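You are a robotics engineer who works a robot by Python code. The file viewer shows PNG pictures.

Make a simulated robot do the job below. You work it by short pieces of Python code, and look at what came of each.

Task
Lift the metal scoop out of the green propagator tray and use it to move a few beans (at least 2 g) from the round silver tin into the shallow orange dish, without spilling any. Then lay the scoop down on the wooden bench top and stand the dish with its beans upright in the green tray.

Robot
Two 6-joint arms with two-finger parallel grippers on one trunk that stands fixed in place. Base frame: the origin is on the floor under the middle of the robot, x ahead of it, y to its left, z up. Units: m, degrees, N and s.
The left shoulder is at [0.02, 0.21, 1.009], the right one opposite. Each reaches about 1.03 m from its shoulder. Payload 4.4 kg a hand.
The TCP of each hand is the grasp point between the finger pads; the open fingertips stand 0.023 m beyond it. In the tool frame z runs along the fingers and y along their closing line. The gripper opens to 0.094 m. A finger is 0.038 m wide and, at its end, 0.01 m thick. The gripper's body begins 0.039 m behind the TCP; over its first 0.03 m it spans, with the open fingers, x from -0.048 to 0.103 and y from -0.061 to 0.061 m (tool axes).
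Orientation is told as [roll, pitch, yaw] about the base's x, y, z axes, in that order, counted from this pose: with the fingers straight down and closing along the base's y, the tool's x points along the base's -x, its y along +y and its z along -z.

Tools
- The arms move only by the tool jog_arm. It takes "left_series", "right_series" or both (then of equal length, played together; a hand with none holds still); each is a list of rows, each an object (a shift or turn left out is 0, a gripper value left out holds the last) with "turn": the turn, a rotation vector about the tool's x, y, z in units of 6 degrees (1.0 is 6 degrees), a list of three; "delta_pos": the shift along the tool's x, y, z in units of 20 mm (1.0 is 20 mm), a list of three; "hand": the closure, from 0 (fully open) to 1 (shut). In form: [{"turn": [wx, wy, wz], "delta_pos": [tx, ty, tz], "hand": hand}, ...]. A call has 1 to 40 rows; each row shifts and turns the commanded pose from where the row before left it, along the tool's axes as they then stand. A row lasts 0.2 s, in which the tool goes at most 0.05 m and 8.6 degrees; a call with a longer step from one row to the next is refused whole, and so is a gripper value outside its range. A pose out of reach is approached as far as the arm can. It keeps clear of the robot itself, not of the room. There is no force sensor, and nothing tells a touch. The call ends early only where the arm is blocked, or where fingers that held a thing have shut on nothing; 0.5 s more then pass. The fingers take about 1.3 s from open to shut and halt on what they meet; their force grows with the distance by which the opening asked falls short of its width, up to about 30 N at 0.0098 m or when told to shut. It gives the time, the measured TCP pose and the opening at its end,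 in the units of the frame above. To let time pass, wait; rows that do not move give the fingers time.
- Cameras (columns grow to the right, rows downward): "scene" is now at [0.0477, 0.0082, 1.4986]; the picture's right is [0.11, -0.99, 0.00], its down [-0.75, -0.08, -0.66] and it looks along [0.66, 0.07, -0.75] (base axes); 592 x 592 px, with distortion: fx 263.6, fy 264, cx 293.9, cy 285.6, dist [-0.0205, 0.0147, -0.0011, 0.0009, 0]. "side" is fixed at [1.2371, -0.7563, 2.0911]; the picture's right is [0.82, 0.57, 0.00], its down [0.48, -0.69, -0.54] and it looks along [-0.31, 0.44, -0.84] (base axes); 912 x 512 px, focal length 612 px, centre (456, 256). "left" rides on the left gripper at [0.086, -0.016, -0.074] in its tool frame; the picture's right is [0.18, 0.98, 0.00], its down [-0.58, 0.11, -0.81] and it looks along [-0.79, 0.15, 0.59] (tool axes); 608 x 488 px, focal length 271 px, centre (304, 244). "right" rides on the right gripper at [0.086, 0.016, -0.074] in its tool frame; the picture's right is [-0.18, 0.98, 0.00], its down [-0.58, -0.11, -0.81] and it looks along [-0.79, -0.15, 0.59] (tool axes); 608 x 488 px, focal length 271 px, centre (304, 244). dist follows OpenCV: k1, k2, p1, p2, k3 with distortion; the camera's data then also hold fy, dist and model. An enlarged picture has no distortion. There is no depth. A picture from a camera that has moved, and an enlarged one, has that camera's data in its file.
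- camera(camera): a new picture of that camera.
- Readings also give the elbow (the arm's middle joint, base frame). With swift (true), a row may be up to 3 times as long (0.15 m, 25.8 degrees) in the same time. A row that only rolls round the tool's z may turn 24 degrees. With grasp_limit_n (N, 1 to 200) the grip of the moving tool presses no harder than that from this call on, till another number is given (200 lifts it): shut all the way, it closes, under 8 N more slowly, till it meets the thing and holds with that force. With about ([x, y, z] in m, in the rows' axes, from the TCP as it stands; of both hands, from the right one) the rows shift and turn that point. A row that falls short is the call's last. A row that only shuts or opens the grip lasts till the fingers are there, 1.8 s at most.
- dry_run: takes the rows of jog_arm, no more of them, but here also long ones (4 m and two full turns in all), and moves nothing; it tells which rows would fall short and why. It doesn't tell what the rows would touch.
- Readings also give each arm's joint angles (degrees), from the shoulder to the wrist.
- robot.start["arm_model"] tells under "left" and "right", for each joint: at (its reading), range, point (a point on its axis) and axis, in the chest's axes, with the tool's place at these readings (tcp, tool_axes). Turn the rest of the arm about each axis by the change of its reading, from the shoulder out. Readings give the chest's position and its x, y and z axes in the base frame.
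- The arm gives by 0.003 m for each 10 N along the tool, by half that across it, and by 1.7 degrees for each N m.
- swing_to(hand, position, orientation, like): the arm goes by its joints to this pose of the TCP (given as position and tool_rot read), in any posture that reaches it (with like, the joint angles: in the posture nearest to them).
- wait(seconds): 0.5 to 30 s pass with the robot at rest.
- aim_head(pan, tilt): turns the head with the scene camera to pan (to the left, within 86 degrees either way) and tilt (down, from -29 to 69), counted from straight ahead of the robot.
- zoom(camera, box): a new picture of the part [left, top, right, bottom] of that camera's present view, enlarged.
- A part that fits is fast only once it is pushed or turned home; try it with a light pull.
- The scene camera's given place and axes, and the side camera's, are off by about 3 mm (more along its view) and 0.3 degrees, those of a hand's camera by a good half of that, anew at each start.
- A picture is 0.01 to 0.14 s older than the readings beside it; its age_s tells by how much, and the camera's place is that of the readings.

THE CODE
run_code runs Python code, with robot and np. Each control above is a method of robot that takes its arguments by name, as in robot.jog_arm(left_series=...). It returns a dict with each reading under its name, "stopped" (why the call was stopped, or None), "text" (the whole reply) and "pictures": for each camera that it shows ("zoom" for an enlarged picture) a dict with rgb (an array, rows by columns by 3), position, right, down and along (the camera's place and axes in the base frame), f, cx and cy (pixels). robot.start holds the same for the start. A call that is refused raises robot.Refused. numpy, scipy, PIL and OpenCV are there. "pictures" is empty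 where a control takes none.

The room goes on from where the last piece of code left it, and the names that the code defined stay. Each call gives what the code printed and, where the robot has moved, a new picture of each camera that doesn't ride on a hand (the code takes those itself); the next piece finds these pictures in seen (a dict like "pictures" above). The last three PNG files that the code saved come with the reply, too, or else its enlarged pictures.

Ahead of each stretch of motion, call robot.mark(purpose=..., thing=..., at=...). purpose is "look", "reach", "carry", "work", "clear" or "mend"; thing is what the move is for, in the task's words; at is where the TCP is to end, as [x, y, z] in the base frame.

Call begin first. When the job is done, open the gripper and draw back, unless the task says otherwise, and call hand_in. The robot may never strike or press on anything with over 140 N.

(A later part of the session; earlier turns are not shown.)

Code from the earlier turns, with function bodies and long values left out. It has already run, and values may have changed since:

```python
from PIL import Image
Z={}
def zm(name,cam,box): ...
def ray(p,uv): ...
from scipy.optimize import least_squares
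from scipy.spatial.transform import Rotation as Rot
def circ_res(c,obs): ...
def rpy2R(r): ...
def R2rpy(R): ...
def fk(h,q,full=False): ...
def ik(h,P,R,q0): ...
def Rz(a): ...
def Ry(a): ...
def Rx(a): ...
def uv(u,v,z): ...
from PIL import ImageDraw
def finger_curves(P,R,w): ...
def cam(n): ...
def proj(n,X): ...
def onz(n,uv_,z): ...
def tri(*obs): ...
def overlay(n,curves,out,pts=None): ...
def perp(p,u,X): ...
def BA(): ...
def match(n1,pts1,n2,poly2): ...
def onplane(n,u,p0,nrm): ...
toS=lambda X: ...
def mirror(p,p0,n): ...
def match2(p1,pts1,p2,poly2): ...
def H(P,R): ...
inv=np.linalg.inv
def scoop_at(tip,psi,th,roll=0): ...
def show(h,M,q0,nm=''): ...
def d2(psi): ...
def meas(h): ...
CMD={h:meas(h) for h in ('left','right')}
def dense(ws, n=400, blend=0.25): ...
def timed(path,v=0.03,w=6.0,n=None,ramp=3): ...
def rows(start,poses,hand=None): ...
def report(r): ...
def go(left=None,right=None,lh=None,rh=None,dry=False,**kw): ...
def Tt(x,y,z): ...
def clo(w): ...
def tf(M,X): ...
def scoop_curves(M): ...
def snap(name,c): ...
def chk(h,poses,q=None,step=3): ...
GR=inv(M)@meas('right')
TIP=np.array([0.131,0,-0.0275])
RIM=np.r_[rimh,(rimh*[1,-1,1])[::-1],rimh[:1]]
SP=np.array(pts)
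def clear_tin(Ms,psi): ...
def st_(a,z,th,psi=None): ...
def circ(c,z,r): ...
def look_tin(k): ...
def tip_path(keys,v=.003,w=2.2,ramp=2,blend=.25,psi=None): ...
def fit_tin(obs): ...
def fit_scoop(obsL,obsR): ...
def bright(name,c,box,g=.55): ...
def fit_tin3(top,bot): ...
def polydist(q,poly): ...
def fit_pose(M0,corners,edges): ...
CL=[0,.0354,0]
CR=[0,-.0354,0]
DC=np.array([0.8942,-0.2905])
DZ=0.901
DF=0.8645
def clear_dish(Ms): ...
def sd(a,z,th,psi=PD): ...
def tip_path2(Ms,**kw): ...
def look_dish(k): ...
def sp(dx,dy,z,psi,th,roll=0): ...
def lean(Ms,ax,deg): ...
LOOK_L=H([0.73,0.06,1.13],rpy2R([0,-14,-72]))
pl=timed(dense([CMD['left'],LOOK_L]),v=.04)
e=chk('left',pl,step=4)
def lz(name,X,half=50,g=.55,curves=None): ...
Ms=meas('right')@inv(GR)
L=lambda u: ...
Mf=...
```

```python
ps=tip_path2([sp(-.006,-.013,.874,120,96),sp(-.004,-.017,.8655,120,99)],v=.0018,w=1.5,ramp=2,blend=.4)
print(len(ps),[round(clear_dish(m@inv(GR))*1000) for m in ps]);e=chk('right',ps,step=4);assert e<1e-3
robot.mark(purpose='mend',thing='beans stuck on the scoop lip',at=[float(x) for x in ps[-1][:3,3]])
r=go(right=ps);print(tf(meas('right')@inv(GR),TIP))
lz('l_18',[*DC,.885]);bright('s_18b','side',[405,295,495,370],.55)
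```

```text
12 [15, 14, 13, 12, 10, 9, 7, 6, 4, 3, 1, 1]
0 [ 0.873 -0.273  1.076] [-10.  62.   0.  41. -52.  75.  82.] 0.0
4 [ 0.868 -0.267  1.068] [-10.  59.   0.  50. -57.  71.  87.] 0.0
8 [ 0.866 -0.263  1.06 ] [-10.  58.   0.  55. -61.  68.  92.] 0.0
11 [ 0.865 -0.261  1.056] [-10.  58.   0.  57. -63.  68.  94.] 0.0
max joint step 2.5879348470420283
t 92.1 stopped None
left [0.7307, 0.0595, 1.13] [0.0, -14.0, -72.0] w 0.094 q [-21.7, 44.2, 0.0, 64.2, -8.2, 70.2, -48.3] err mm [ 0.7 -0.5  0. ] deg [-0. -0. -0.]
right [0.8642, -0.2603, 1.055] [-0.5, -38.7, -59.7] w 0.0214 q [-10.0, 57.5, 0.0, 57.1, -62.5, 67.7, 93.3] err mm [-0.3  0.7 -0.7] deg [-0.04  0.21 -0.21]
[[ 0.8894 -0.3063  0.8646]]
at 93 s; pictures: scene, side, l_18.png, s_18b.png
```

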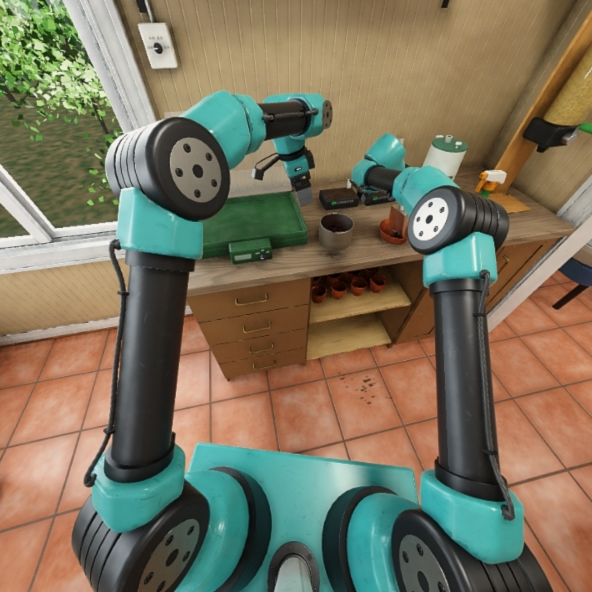

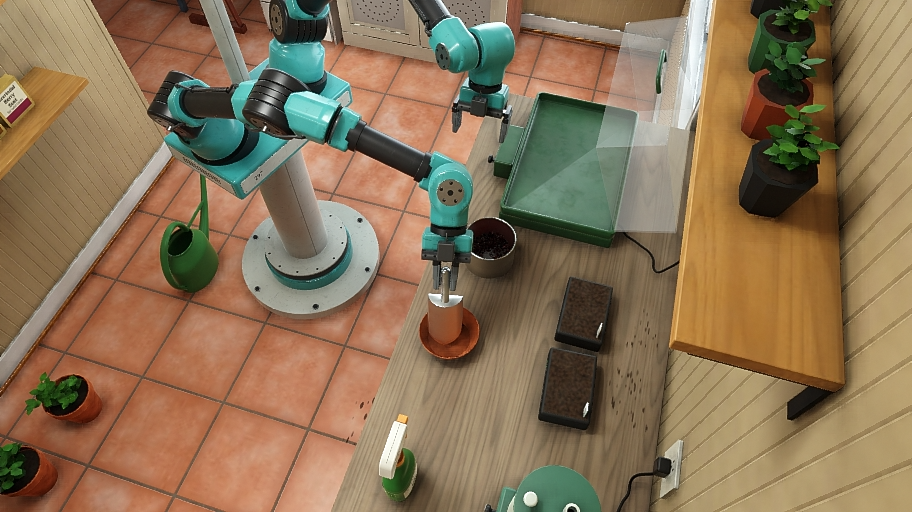

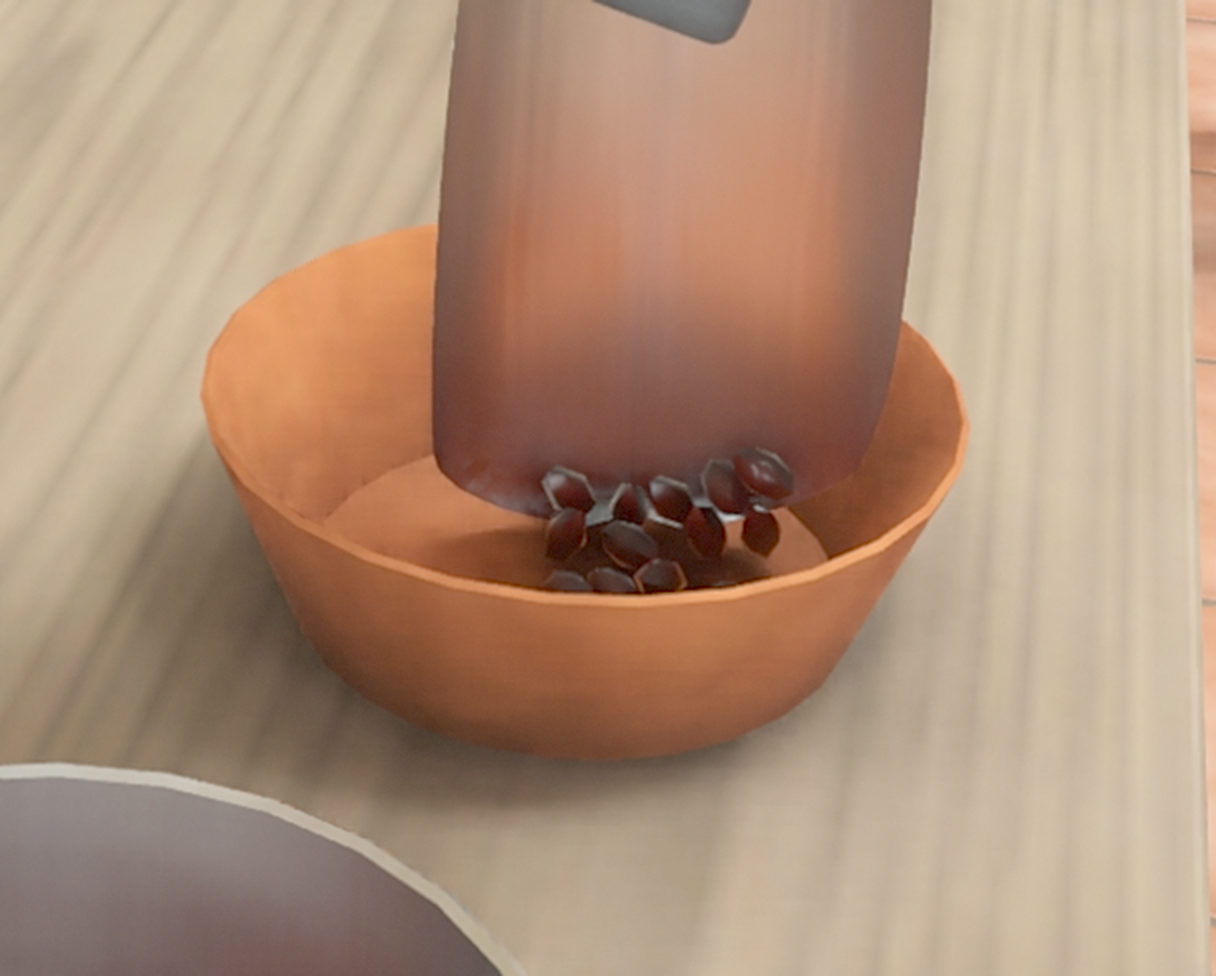

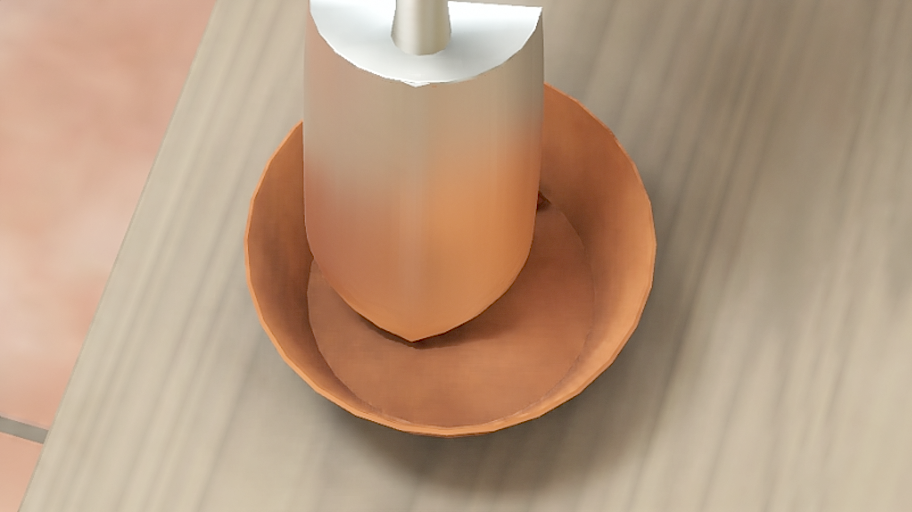

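```python
ax=np.r_[d2(120),0]
def spl(dx,dy,z,th,ln): return lean(sp(dx,dy,z,120,th),ax,-ln)   # ln>0 lowers scoop's left side
K=[spl(-.002,-.017,.8628,100,-4),spl(.003,-.016,.8628,100,6),spl(.008,-.015,.8645,100,16)]
def rimclear(Ms):
    X=tf(Ms,SP);return np.hypot(np.linalg.norm(X[:,:2]-DC,axis=1)-.0635,X[:,2]-DZ).min()
for m in K: print(tf(m,RIM)[:,2].min(),tf(m,[(.135,-.013,-.019),(.134,.014,-.018),(.131,.021,-.0166)])[:,2],rimclear(m))
ps=tip_path2(K,v=.0015,w=2.2,ramp=2,blend=.25)
print(len(ps));e=chk('right',ps,step=4);assert e<1e-3
robot.mark(purpose='mend',thing='beans stuck on the scoop lip',at=[float(x) for x in ps[-1][:3,3]])
r=go(right=ps);print(tf(meas('right')@inv(GR),TIP))
lz('l_19',[*DC,.885]);bright('s_19b','side',[405,295,495,370],.55)
```

```text
0.8628 [0.8565 0.8592 0.8624] 0.01597436111340221
0.8626584853549585 [0.8588 0.8568 0.8587] 0.012879498233745986
0.8623552642623594 [0.8629 0.8562 0.8569] 0.009193709347371994
14
0 [ 0.866 -0.26   1.055] [-10.  58.   0.  56. -63.  68.  93.] 0.0
4 [ 0.867 -0.257  1.052] [-10.  58.   0.  57. -64.  68.  94.] 0.0
8 [ 0.848 -0.27   1.051] [ -9.  51.   0.  71. -69.  58. 107.] 0.0
12 [ 0.831 -0.281  1.047] [ -7.  46.   0.  81. -76.  49. 119.] 0.0
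13 [ 0.83  -0.282  1.047] [ -6.  46.   0.  82. -77.  49. 120.] 0.0
max joint step 4.297581538916319
t 95.6 stopped None
left [0.7307, 0.0594, 1.13] [0.0, -14.0, -72.0] w 0.094 q [-21.7, 44.2, 0.0, 64.2, -8.2, 70.2, -48.3] err mm [ 0.7 -0.6  0. ] deg [-0. -0. -0.]
right [0.8299, -0.2811, 1.046] [20.2, -38.2, -72.7] w 0.0215 q [-6.4, 45.8, 0.0, 82.2, -77.3, 48.3, 120.1] err mm [ 0.2  1.1 -0.7] deg [-0.22 -0.03 -0.22]
[[ 0.9028 -0.3042  0.8639]]
at 96 s; pictures: scene, side, l_19.png, s_19b.png
```

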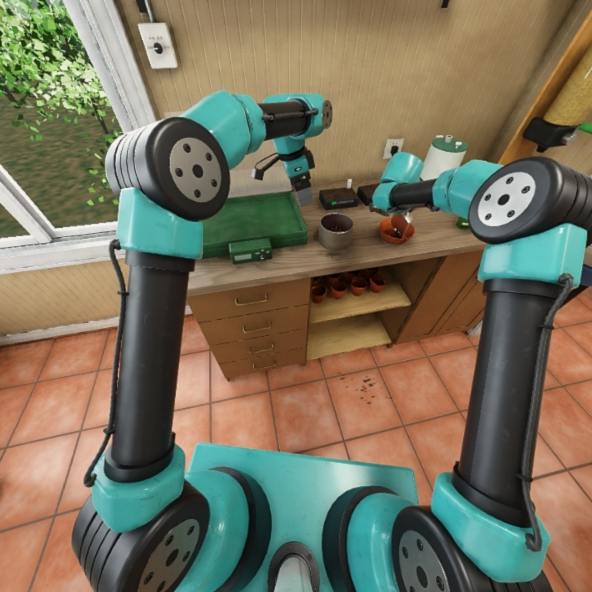

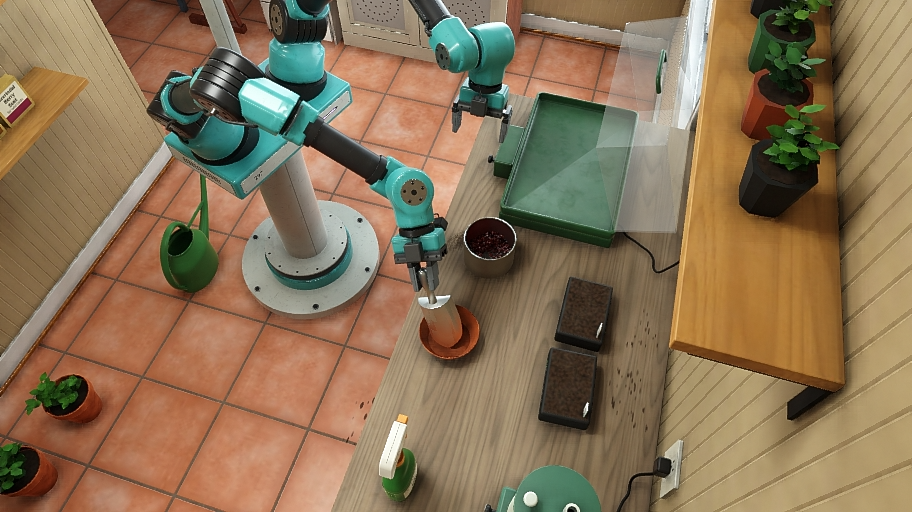

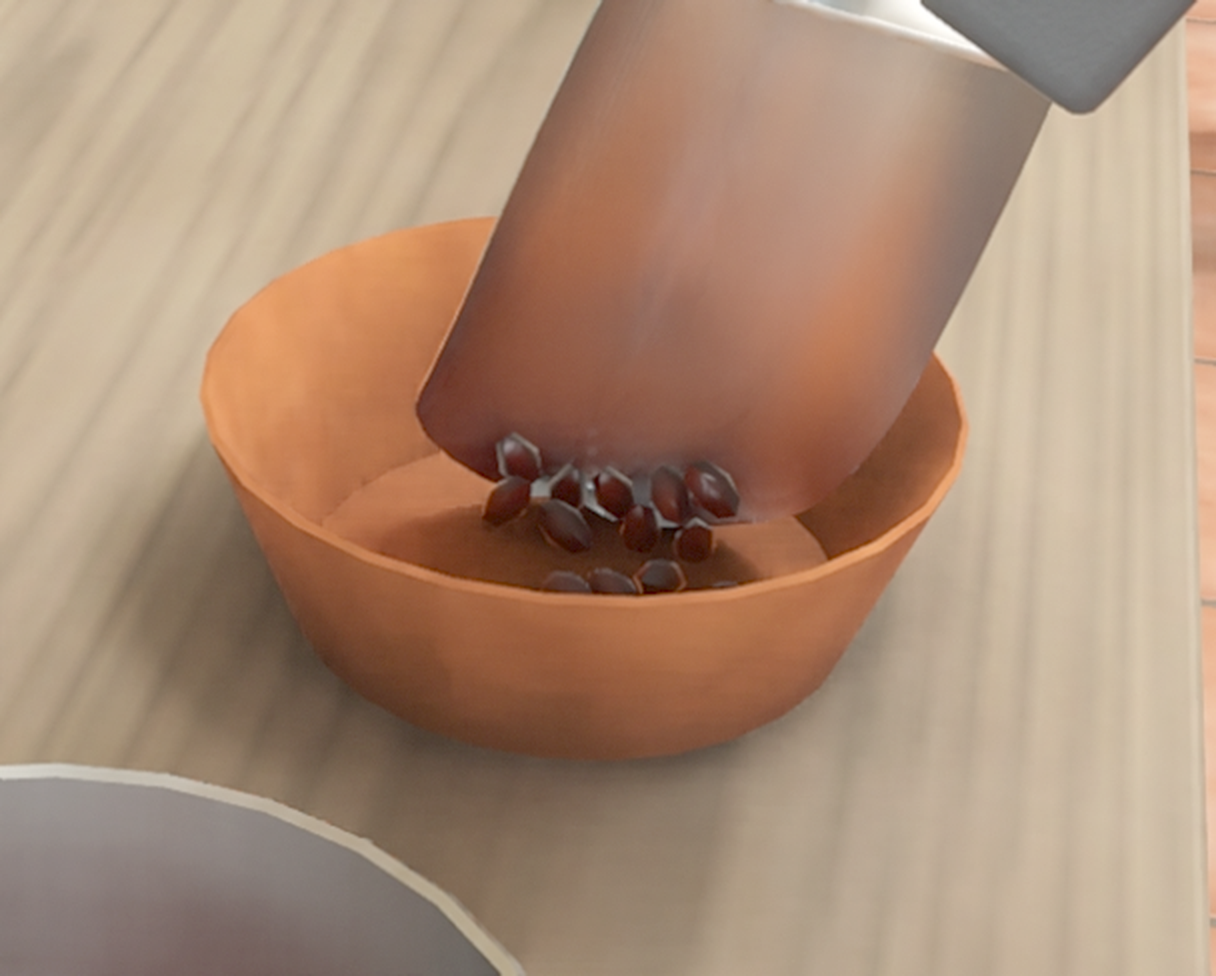

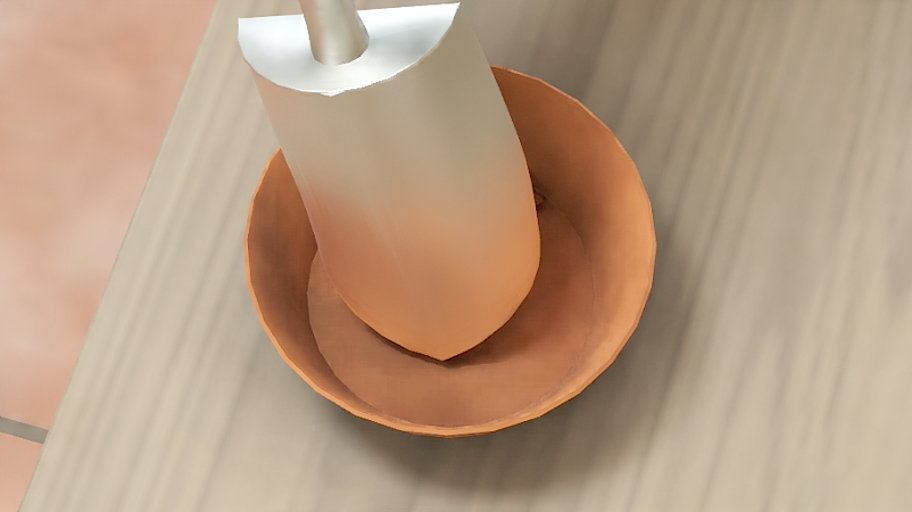

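```python
Ms=meas('right')@inv(GR)
snap('r_19','right');overlay('r_19',scoop_curves(Ms),'a.png')
bright('c_19b','scene',[378,210,416,248],.5)
overlay('s_19b',scoop_curves(Ms)+[circ(DC,DZ,.065),circ(DC,DF,.046)],'b.png')
```

```text
at 96 s; pictures: a.png, c_19b.png, b.png
```

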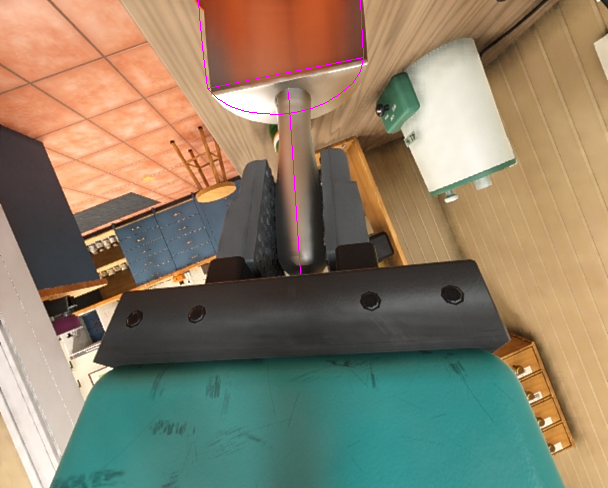

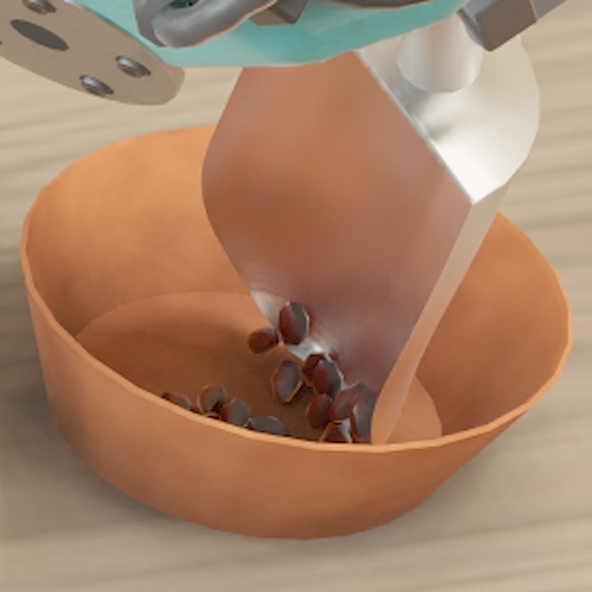

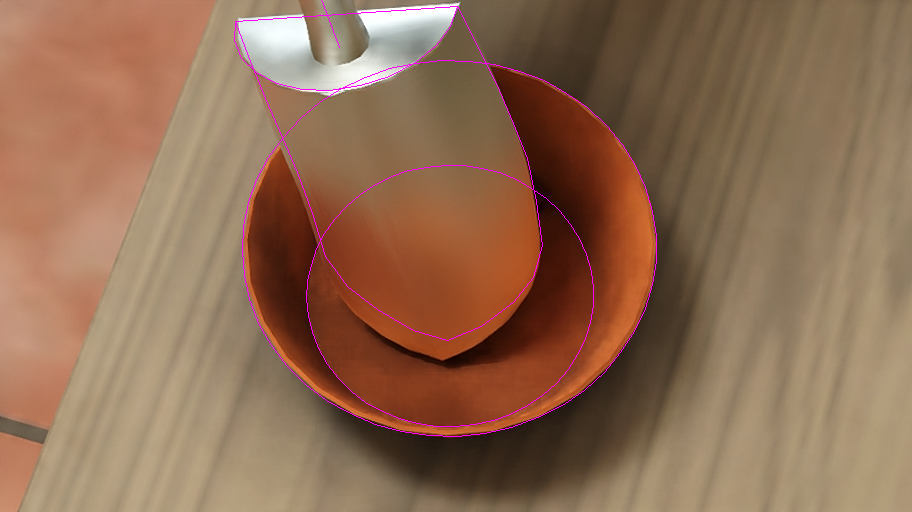

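```python
def align(n,us,r=.0648):
    p=cam(n);Mx=np.stack([p['right'],p['down'],p['along']],1)
    def mk(x):
        q=dict(p);q['right'],q['down'],q['along']=(Mx@Rot.from_rotvec([x[0],x[1],0]).as_matrix()).T;return q
    C=np.array([(DC[0]+r*np.cos(a),DC[1]+r*np.sin(a),DZ) for a in np.linspace(0,2*np.pi,145)])
    s=least_squares(lambda x:[polydist(np.array(u,float),proj(mk(x),C)) for u in us],[0,0],x_scale=.001);print(n,np.degrees(s.x),np.round(s.fun,1));return mk(s.x)
lrim=[L(u) for u in [(201,395),(210,345),(280,277),(400,228),(480,217),(935,352),(969,425),(940,510),(830,572),(690,598),(550,596),(400,570),(280,510),(215,440)]]
pl_=align('l_19',lrim)
pc_=align('c_19b',[(22,245),(45,190),(110,146),(200,126),(510,220),(560,280),(571,325),(550,385),(480,430),(380,450),(270,440),(160,405),(70,345),(30,290)])
for a,b in [((507,500),(263,340)),((486,522),(252,350)),((565,526),(287,381)),((585,552),(287,402)),((640,528),(319,410)),((694,540),(337,432)),((518,455),(293,322)),((660,578),(265,427)),((610,582),(236,413)),((567,582),(213,400)),((660,578),(236,413)),((567,582),(178,404))]:
    X,e=tri((pl_,L(a)),(pc_,b));print(a,b,X,tf(inv(Ms),X),e)
print('tip',tri((pl_,L((585,505))),('s_19b',(444,360))))
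for u in [(78,338),(120,306),(180,292),(245,292),(420,380),(441,425)]:
    zs=np.linspace(.85,.88,301);rr=[np.hypot(*(onz(pc_,u,z)[:2]-DC)) for z in zs];print(zs[np.argmin(np.abs(np.array(rr)-.046))],end=' ')
for u in [(325,520),(380,472),(440,452),(797,518),(825,555)]:
    zs=np.linspace(.85,.88,301);rr=[np.hypot(*(onz(pl_,L(u),z)[:2]-DC)) for z in zs];print(zs[np.argmin(np.abs(np.array(rr)-.046))],end=' ')
print();print(tri((pc_,(472,204)),('s_19b',(238,18))),tf(Ms,CL))
```

```text
l_19 [ 0.3034 -0.2925] [0.1 0.3 1.2 0.  0.9 2.9 1.1 2.4 0.1 1.8 2.5 0.1 0.7 0.6]
c_19b [0.0075 0.0223] [2.1 3.1 1.7 0.2 0.6 0.5 1.9 1.9 2.4 0.2 0.7 0.2 0.  0.4]
(507, 500) (263, 340) [ 0.9096 -0.2937  0.872 ] [[ 0.1253 -0.013  -0.0227]] [0.0, 0.0]
(486, 522) (252, 350) [ 0.9131 -0.2931  0.8664] [[ 0.1318 -0.0146 -0.0229]] [0.0002, 0.0002]
(565, 526) (287, 381) [ 0.901  -0.2999  0.8663] [[ 0.1281 -0.0013 -0.0232]] [0.0, 0.0]
(585, 552) (287, 402) [ 0.8971 -0.3002  0.8625] [[ 0.1304  0.0032 -0.0211]] [0.0003, 0.0003]
(640, 528) (319, 410) [ 0.8892 -0.3057  0.8669] [[ 0.1238  0.0112 -0.023 ]] [0.0001, 0.0001]
(694, 540) (337, 432) [ 0.88   -0.3083  0.8668] [[ 0.121   0.0201 -0.0212]] [0.0007, 0.0007]
(518, 455) (293, 322) [ 0.9109 -0.2998  0.8773] [[ 0.1208 -0.0125 -0.0295]] [0.0003, 0.0003]
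(660, 578) (265, 427) [ 0.878  -0.2903  0.8691] [[ 0.1179  0.0124 -0.0049]] [0.0001, 0.0001]
(610, 582) (236, 413) [ 0.8846 -0.2847  0.8685] [[ 0.1205  0.0044 -0.0029]] [0.0004, 0.0004]
(567, 582) (213, 400) [ 0.8904 -0.2803  0.8682] [[ 0.1225 -0.0025 -0.0016]] [0.001, 0.001]
(660, 578) (236, 413) [ 0.8739 -0.2809  0.8758] [[0.1101 0.0094 0.0041]] [0.0002, 0.0002]
(567, 582) (178, 404) [ 0.8853 -0.271   0.8727] [[ 0.1165 -0.004   0.0081]] [0.0031, 0.0031]
tip (array([ 0.9043, -0.3109,  0.8637]), [0.0016, 0.0016])
0.8623 0.8639 0.864 0.8644 0.8638 0.8639 0.8642 0.8645 0.8636 0.8633 0.8626 
(array([ 0.8196, -0.2954,  0.9762]), [0.0001, 0.0001]) [[ 0.8186 -0.2955  0.9734]]
at 96 s; pictures: none, as the robot has not moved
```

```python
def low(m,z): return Tt(0,0,z-tf(m,RIM)[:,2].min())@m
def spk(back,right,th,ln,z):
    d=-back*d2(120)+right*d2(30);return low(spl(d[0],d[1],.87,th,ln),z)
c=tf(CMD['right']@inv(GR),TIP)[0][:2]-DC;print(-c@d2(120),c@d2(30))
K=[spk(.019,0,103,16,.861),spk(.026,0,110,14,.861)]
for m in K: print(tf(m,TIP),tf(m,[(.129,-.013,-.019),(.128,.013,-.018),(.125,.021,-.0166)])[:,2],rimclear(m))
ps=tip_path2(K,v=.0015,w=2,ramp=2,blend=.25)
print(len(ps));e=chk('right',ps,step=4);assert e<1e-3
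print('cam corner',tf(ps[-1],[(.103,.03,-.06),(.103,0,-.09)]))
robot.mark(purpose='mend',thing='beans stuck on the scoop lip',at=[float(x) for x in ps[-1][:3,3]])
r=go(right=ps);print(tf(meas('right')@inv(GR),TIP))
lz('l_20',[*DC,.885]);bright('s_20b','side',[405,295,495,370],.55);bright('c_20b','scene',[378,210,416,248],.5)
```

```text
0.01699038105676665 -0.0005717967697243939
[[ 0.9037 -0.307   0.8633]] [0.867  0.8605 0.8608] 0.008830937029593915
[[ 0.9072 -0.313   0.8634]] [0.8655 0.8598 0.8602] 0.010289284719234671
9
0 [ 0.829 -0.281  1.046] [ -6.  46.   0.  82. -78.  49. 121.] 0.0
4 [ 0.827 -0.267  1.04 ] [ -7.  47.   0.  84. -85.  53. 128.] 0.0
8 [ 0.827 -0.257  1.035] [ -8.  48.   0.  85. -89.  56. 131.] 0.0
max joint step 2.4294971210716625
cam corner [[ 0.8047 -0.1407  1.0032]
 [ 0.764  -0.1375  1.0149]]
t 97.7 stopped None
left [0.7306, 0.0594, 1.1301] [0.0, -14.0, -72.0] w 0.094 q [-21.7, 44.2, 0.0, 64.2, -8.2, 70.2, -48.3] err mm [ 0.6 -0.6  0.1] deg [-0. -0. -0.]
right [0.8254, -0.2547, 1.035] [21.3, -48.2, -76.2] w 0.0215 q [-8.0, 48.0, 0.0, 85.4, -90.2, 56.1, 132.1] err mm [-1.4  2.6  0. ] deg [-0.36 -0.29  0.03]
[[ 0.9071 -0.3106  0.8641]]
at 98 s; pictures: scene, side, l_20.png, s_20b.png, c_20b.png
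```

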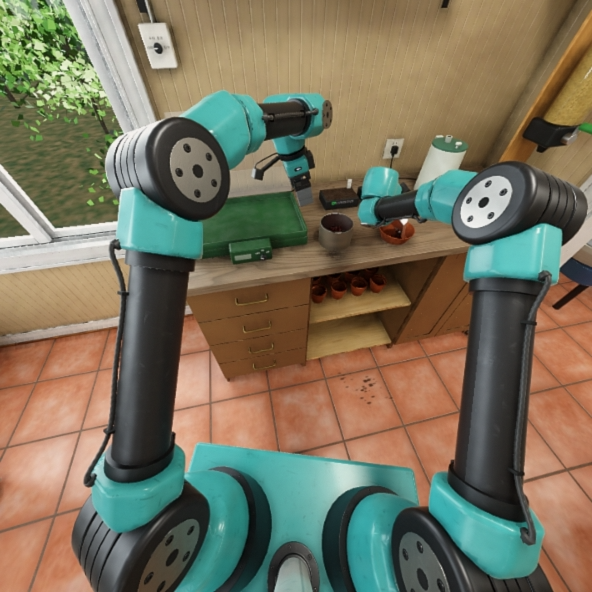

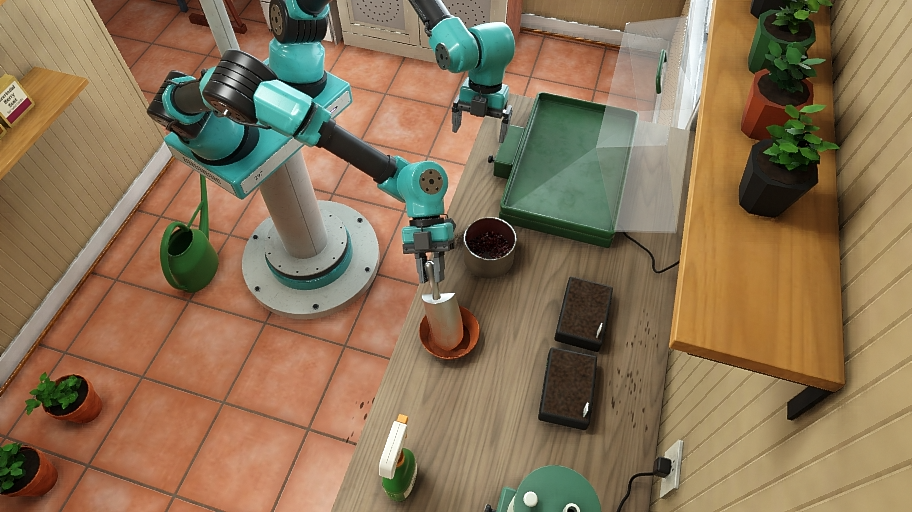

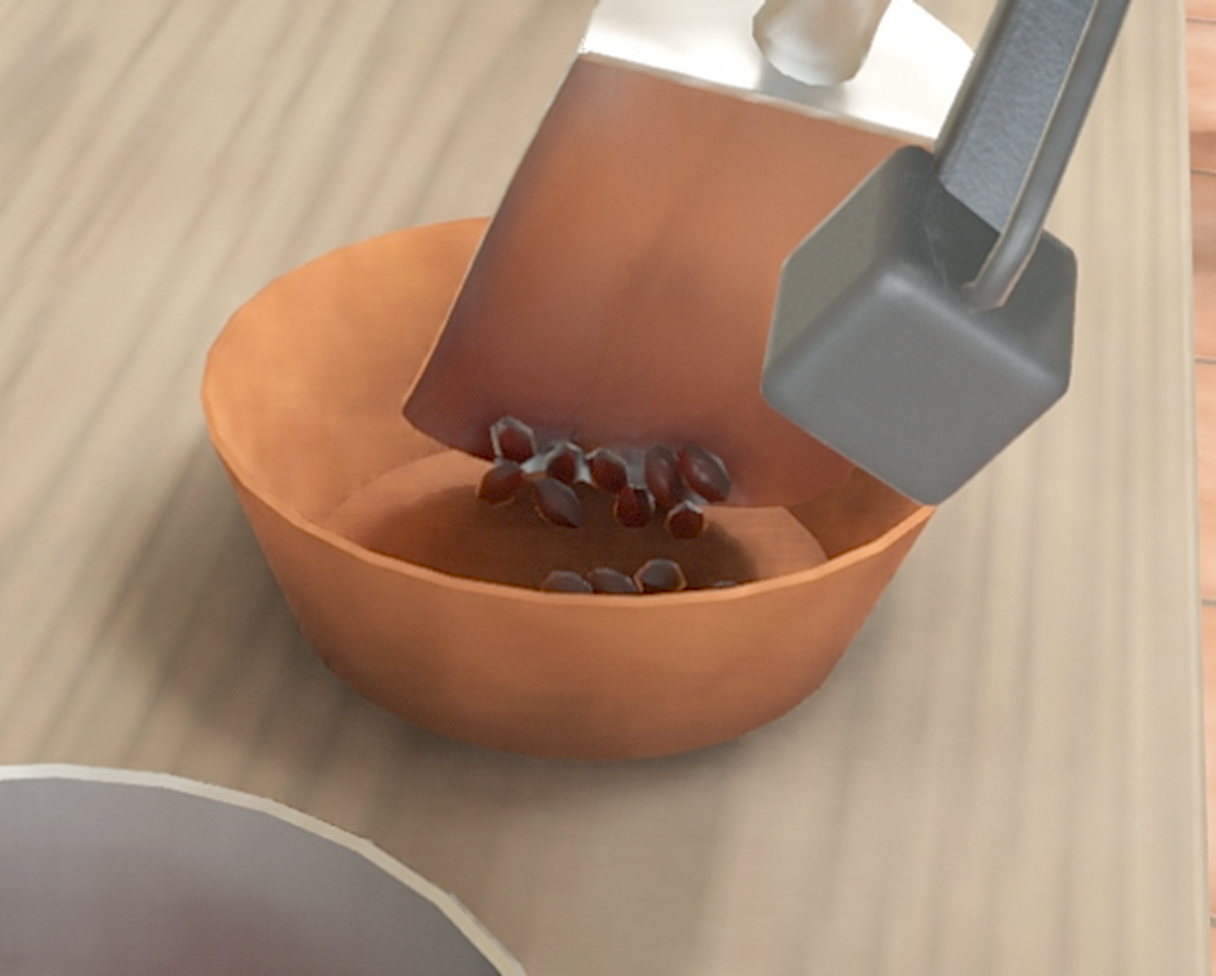

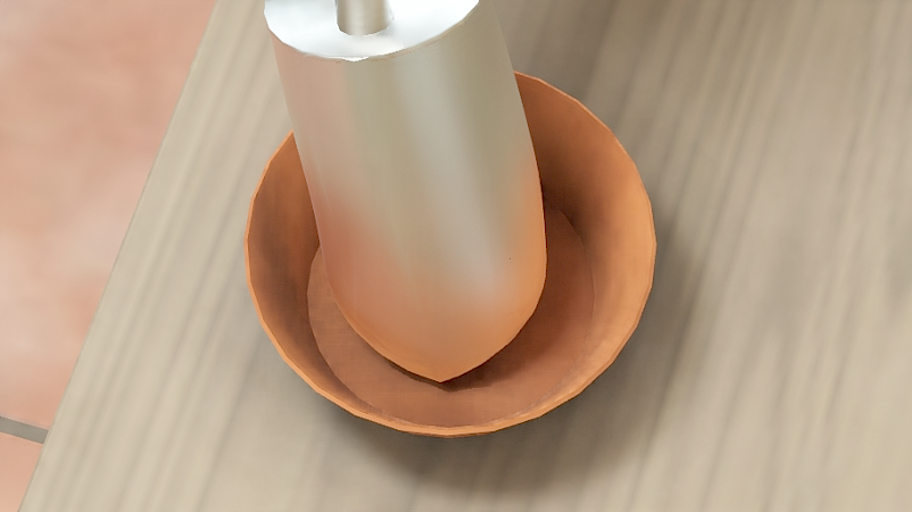

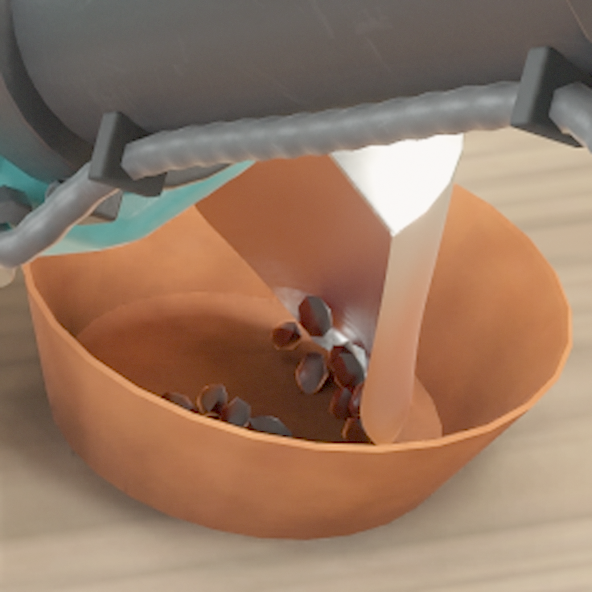

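```python
for a,b in [((634,508),(341,403)),((686,520),(353,430)),((500,482),(286,336)),((558,502),(311,372))]:
    X,e=tri((pl_,L(a)),(pc_,b));print(X,e)
BEANS=np.array([(.129,-.013,-.018),(.131,-.001,-.018),(.128,.012,-.018),(.125,.021,-.0166)])
K=[spk(.016,.005,96,18,.866),spk(.009,.008,82,21,.8645),spk(.011,.008,80,21,.8607),spk(.027,.008,80,21,.8607)]
for m in K: print(tf(m,TIP),tf(m,BEANS)[:,2],rimclear(m))
ps=tip_path2(K,v=.002,w=3,ramp=2,blend=.25)
print(len(ps));e=chk('right',ps,step=4);assert e<1e-3
robot.mark(purpose='mend',thing='beans stuck on the scoop lip',at=[float(x) for x in ps[-1][:3,3]])
r=go(right=ps);print(tf(meas('right')@inv(GR),TIP))
lz('l_21',[*DC,.885]);bright('s_21b','side',[405,295,495,370],.55);bright('c_21b','scene',[378,210,416,248],.5)
```

```text
[ 0.8933 -0.3118  0.8663] [0.0001, 0.0001]
[ 0.8838 -0.3135  0.8659] [0.0002, 0.0002]
[ 0.9146 -0.3006  0.8702] [0.0002, 0.0002]
[ 0.9058 -0.3066  0.866 ] [0.0001, 0.0001]
[[ 0.9065 -0.3019  0.8683]] [0.8733 0.8677 0.8665 0.8664] 0.014633779619256729
[[ 0.9056 -0.2943  0.8666]] [0.8743 0.8682 0.8663 0.866 ] 0.015769719268843522
[[ 0.9066 -0.296   0.8627]] [0.8707 0.8646 0.8627 0.8624] 0.014902228448932428
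[[ 0.9146 -0.3099  0.8627]] [0.8707 0.8646 0.8627 0.8624] 0.013765482506227182
23
0 [ 0.827 -0.259  1.036] [ -8.  48.   0.  85. -89.  56. 131.] 0.0
4 [ 0.831 -0.281  1.047] [ -6.  46.   0.  82. -79.  49. 122.] 0.0
8 [ 0.839 -0.309  1.053] [ -4.  45.   0.  76. -62.  43. 106.] 0.0
12 [ 0.85  -0.337  1.049] [ -2.  48.   0.  66. -40.  44.  85.] 0.0
16 [ 0.855 -0.346  1.047] [ -1.  49.   0.  63. -37.  45.  81.] 0.0
20 [ 0.859 -0.353  1.047] [ -1.  49.   0.  61. -37.  46.  80.] 0.0
22 [ 0.86  -0.355  1.047] [ -1.  50.   0.  60. -36.  46.  80.] 0.0
max joint step 6.3456322154294895
t 102.7 stopped None
left [0.7306, 0.0594, 1.13] [0.0, -14.0, -72.0] w 0.094 q [-21.7, 44.2, 0.0, 64.2, -8.2, 70.2, -48.3] err mm [ 0.6 -0.6  0. ] deg [-0. -0. -0.]
right [0.8592, -0.3532, 1.0487] [22.1, -18.2, -67.1] w 0.0215 q [-0.7, 49.3, 0.0, 60.4, -35.7, 46.1, 78.9] err mm [-0.9  1.7  1.6] deg [-0.33  0.42 -0.11]
[[ 0.9137 -0.3065  0.8647]]
at 103 s; pictures: scene, side, l_21.png, s_21b.png, c_21b.png
```

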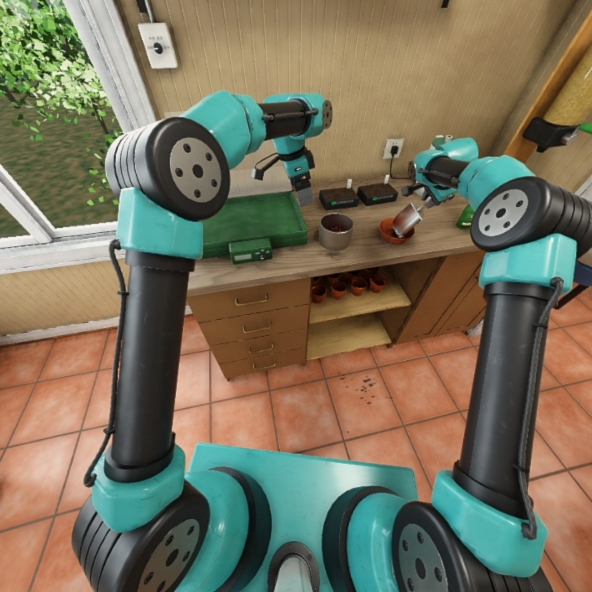

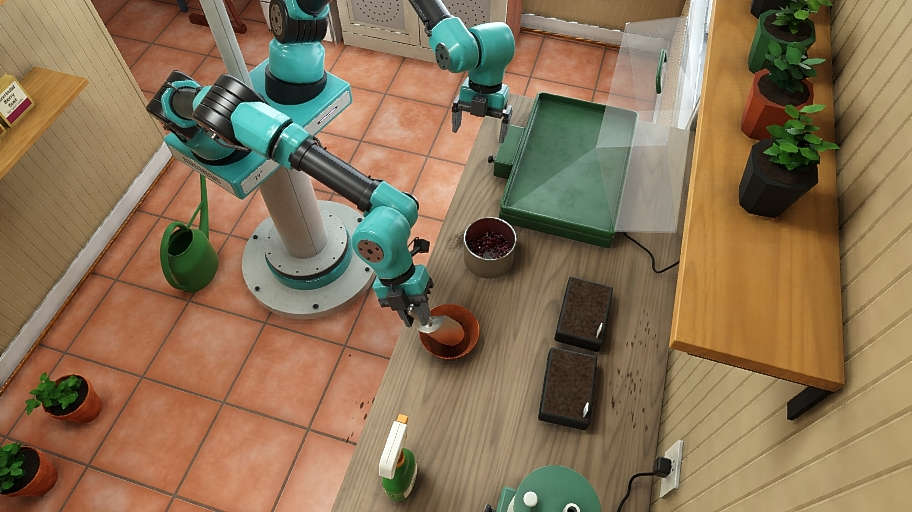

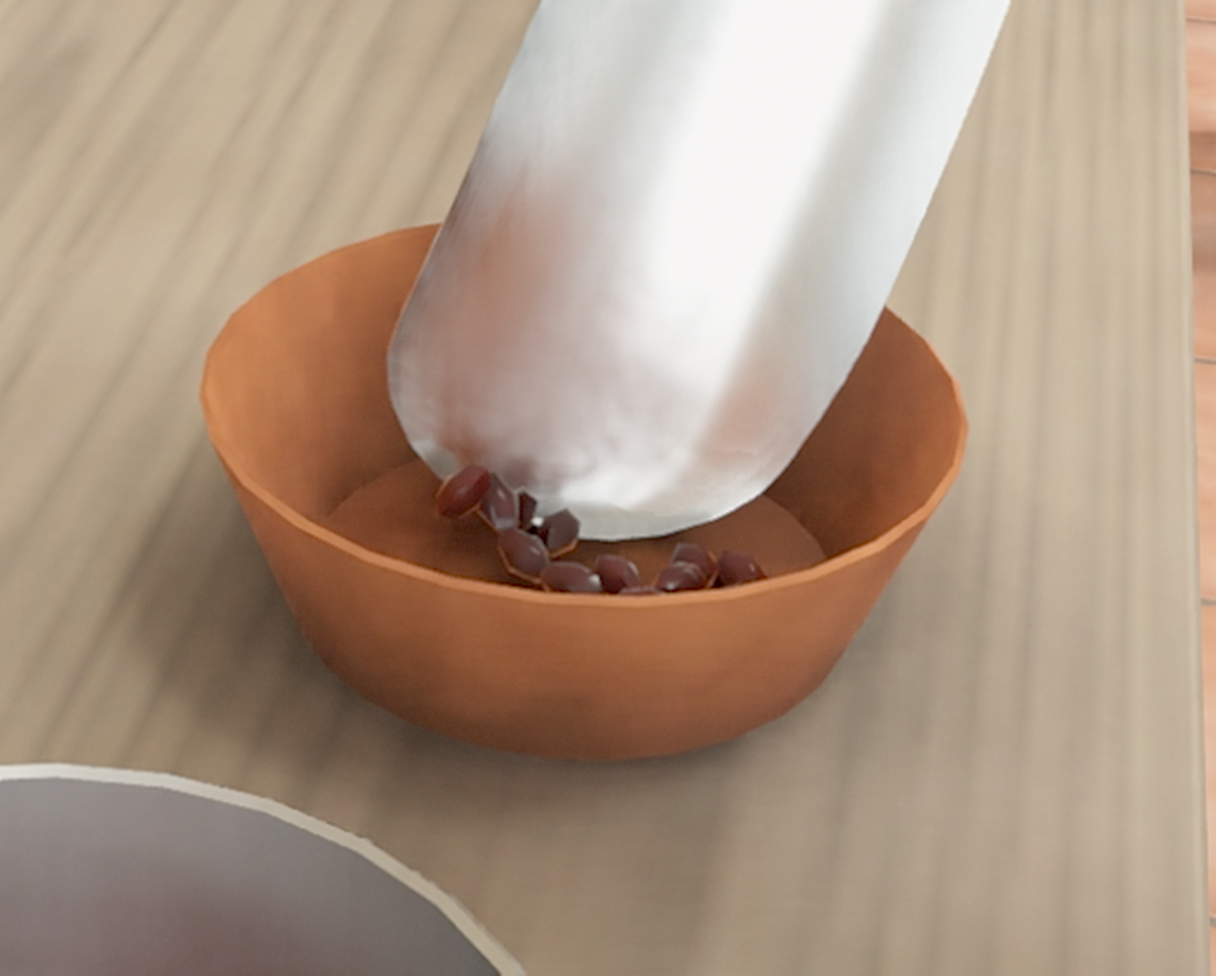

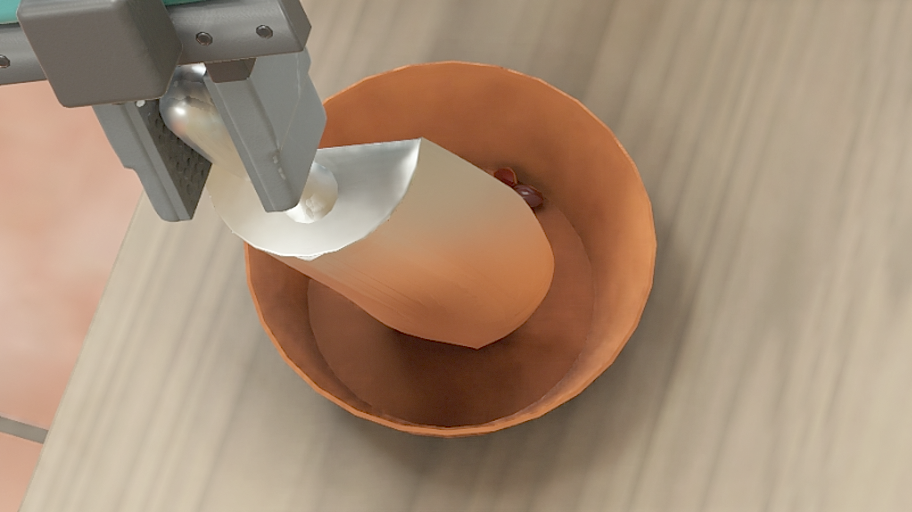

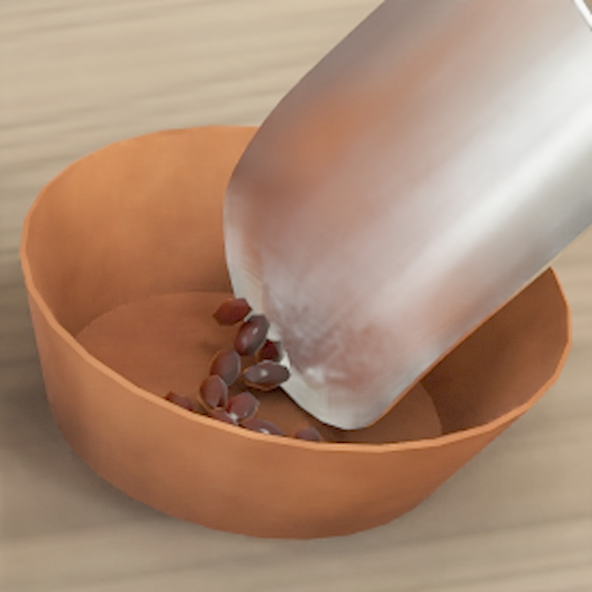

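```python
for a,b in [((463,492),(232,311)),((498,503),(252,335)),((527,508),(270,350)),((558,532),(266,376)),((523,553),(226,367)),((570,577),(213,391)),((617,572),(241,406)),((693,562),(305,438))]:
    X,e=tri((pl_,L(a)),(pc_,b));print(X,tf(inv(meas('right')@inv(GR)),X),e)
def spw(x,y,psi,th,ln,z): return low(lean(scoop_at([x,y,.87],psi,th),np.r_[d2(psi),0],-ln),z)
def wallclear(Ms):
    X=tf(Ms,SP);X=X[X[:,2]<DZ+.003];return (np.interp(X[:,2],[DF,DZ],[.046,.0635])-np.linalg.norm(X[:,:2]-DC,axis=1)).min()
SH=np.array([.02,-.2096,1.0095])
for psi in (120,140,160,180,200):
    for th,ln in ((82,0),(85,0),(82,-5),(85,-5),(82,-10)):
        e=DC-.02*d2(psi)+.008*d2(psi+90);m=spw(*e,psi,th,ln,.861);w=tf(m@GR,[0,0,-.177])[0]
        print(psi,th,ln,e,round(np.linalg.norm(w-SH),3),round(wallclear(m),4),(tf(m,BEANS)[0,2]-.861).round(4))
```

```text
[ 0.914  -0.2853  0.8768] [[ 0.1271 -0.0146 -0.0083]] [0.0001, 0.0001]
[ 0.9098 -0.2907  0.873 ] [[ 0.1278 -0.0073 -0.011 ]] [0.0001, 0.0001]
[ 0.9063 -0.295   0.8711] [[ 0.1273 -0.0018 -0.013 ]] [0.0003, 0.0003]
[ 0.8994 -0.2939  0.8688] [[ 0.1284  0.0041 -0.0086]] [0.0001, 0.0001]
[ 0.9012 -0.2842  0.8693] [[ 0.1315 -0.0021 -0.0016]] [0.0, 0.0]
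[ 0.8895 -0.2791  0.8709] [[0.1292 0.0044 0.0092]] [0.0004, 0.0004]
[ 0.8836 -0.2849  0.8711] [[0.1258 0.0118 0.0078]] [0.0001, 0.0001]
[ 0.8763 -0.3     0.8677] [[ 0.1223  0.026  -0.001 ]] [0.0003, 0.0003]
120 82 0 [ 0.8973 -0.3118] 0.876 0.0119 0.0033
120 85 0 [ 0.8973 -0.3118] 0.865 0.0119 0.0028
120 82 -5 [ 0.8973 -0.3118] 0.902 0.0147 0.0022
120 85 -5 [ 0.8973 -0.3118] 0.891 0.0146 0.0017
120 82 -10 [ 0.8973 -0.3118] 0.926 0.0176 0.001
140 82 0 [ 0.9044 -0.3095] 0.867 0.0119 0.0033
140 85 0 [ 0.9044 -0.3095] 0.852 0.0119 0.0028
140 82 -5 [ 0.9044 -0.3095] 0.885 0.0147 0.0022
140 85 -5 [ 0.9044 -0.3095] 0.87 0.0146 0.0017
140 82 -10 [ 0.9044 -0.3095] 0.903 0.0176 0.001
160 82 0 [ 0.9103 -0.3049] 0.863 0.0119 0.0033
160 85 0 [ 0.9103 -0.3049] 0.845 0.0119 0.0028
160 82 -5 [ 0.9103 -0.3049] 0.871 0.0147 0.0022
160 85 -5 [ 0.9103 -0.3049] 0.853 0.0146 0.0017
160 82 -10 [ 0.9103 -0.3049] 0.88 0.0176 0.001
180 82 0 [ 0.9142 -0.2985] 0.864 0.0119 0.0033
180 85 0 [ 0.9142 -0.2985] 0.845 0.0119 0.0028
180 82 -5 [ 0.9142 -0.2985] 0.861 0.0147 0.0022
180 85 -5 [ 0.9142 -0.2985] 0.842 0.0146 0.0017
180 82 -10 [ 0.9142 -0.2985] 0.859 0.0176 0.001
200 82 0 [ 0.9157 -0.2912] 0.87 0.0119 0.0033
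200 85 0 [ 0.9157 -0.2912] 0.853 0.0119 0.0028
200 82 -5 [ 0.9157 -0.2912] 0.856 0.0147 0.0022
200 85 -5 [ 0.9157 -0.2912] 0.839 0.0146 0.0017
200 82 -10 [ 0.9157 -0.2912] 0.843 0.0176 0.001
at 103 s; pictures: none, as the robot has not moved
```

```python
Ms=meas('right')@inv(GR)
snap('r_21','right');overlay('r_21',scoop_curves(Ms),'a.png')
zm('c_21','scene',[375,192,435,252]);overlay('c_21',scoop_curves(Ms),'c_21.png')
overlay('s_21b',scoop_curves(Ms),'b.png')
```

```text
at 103 s; pictures: a.png, c_21.png, b.png
```

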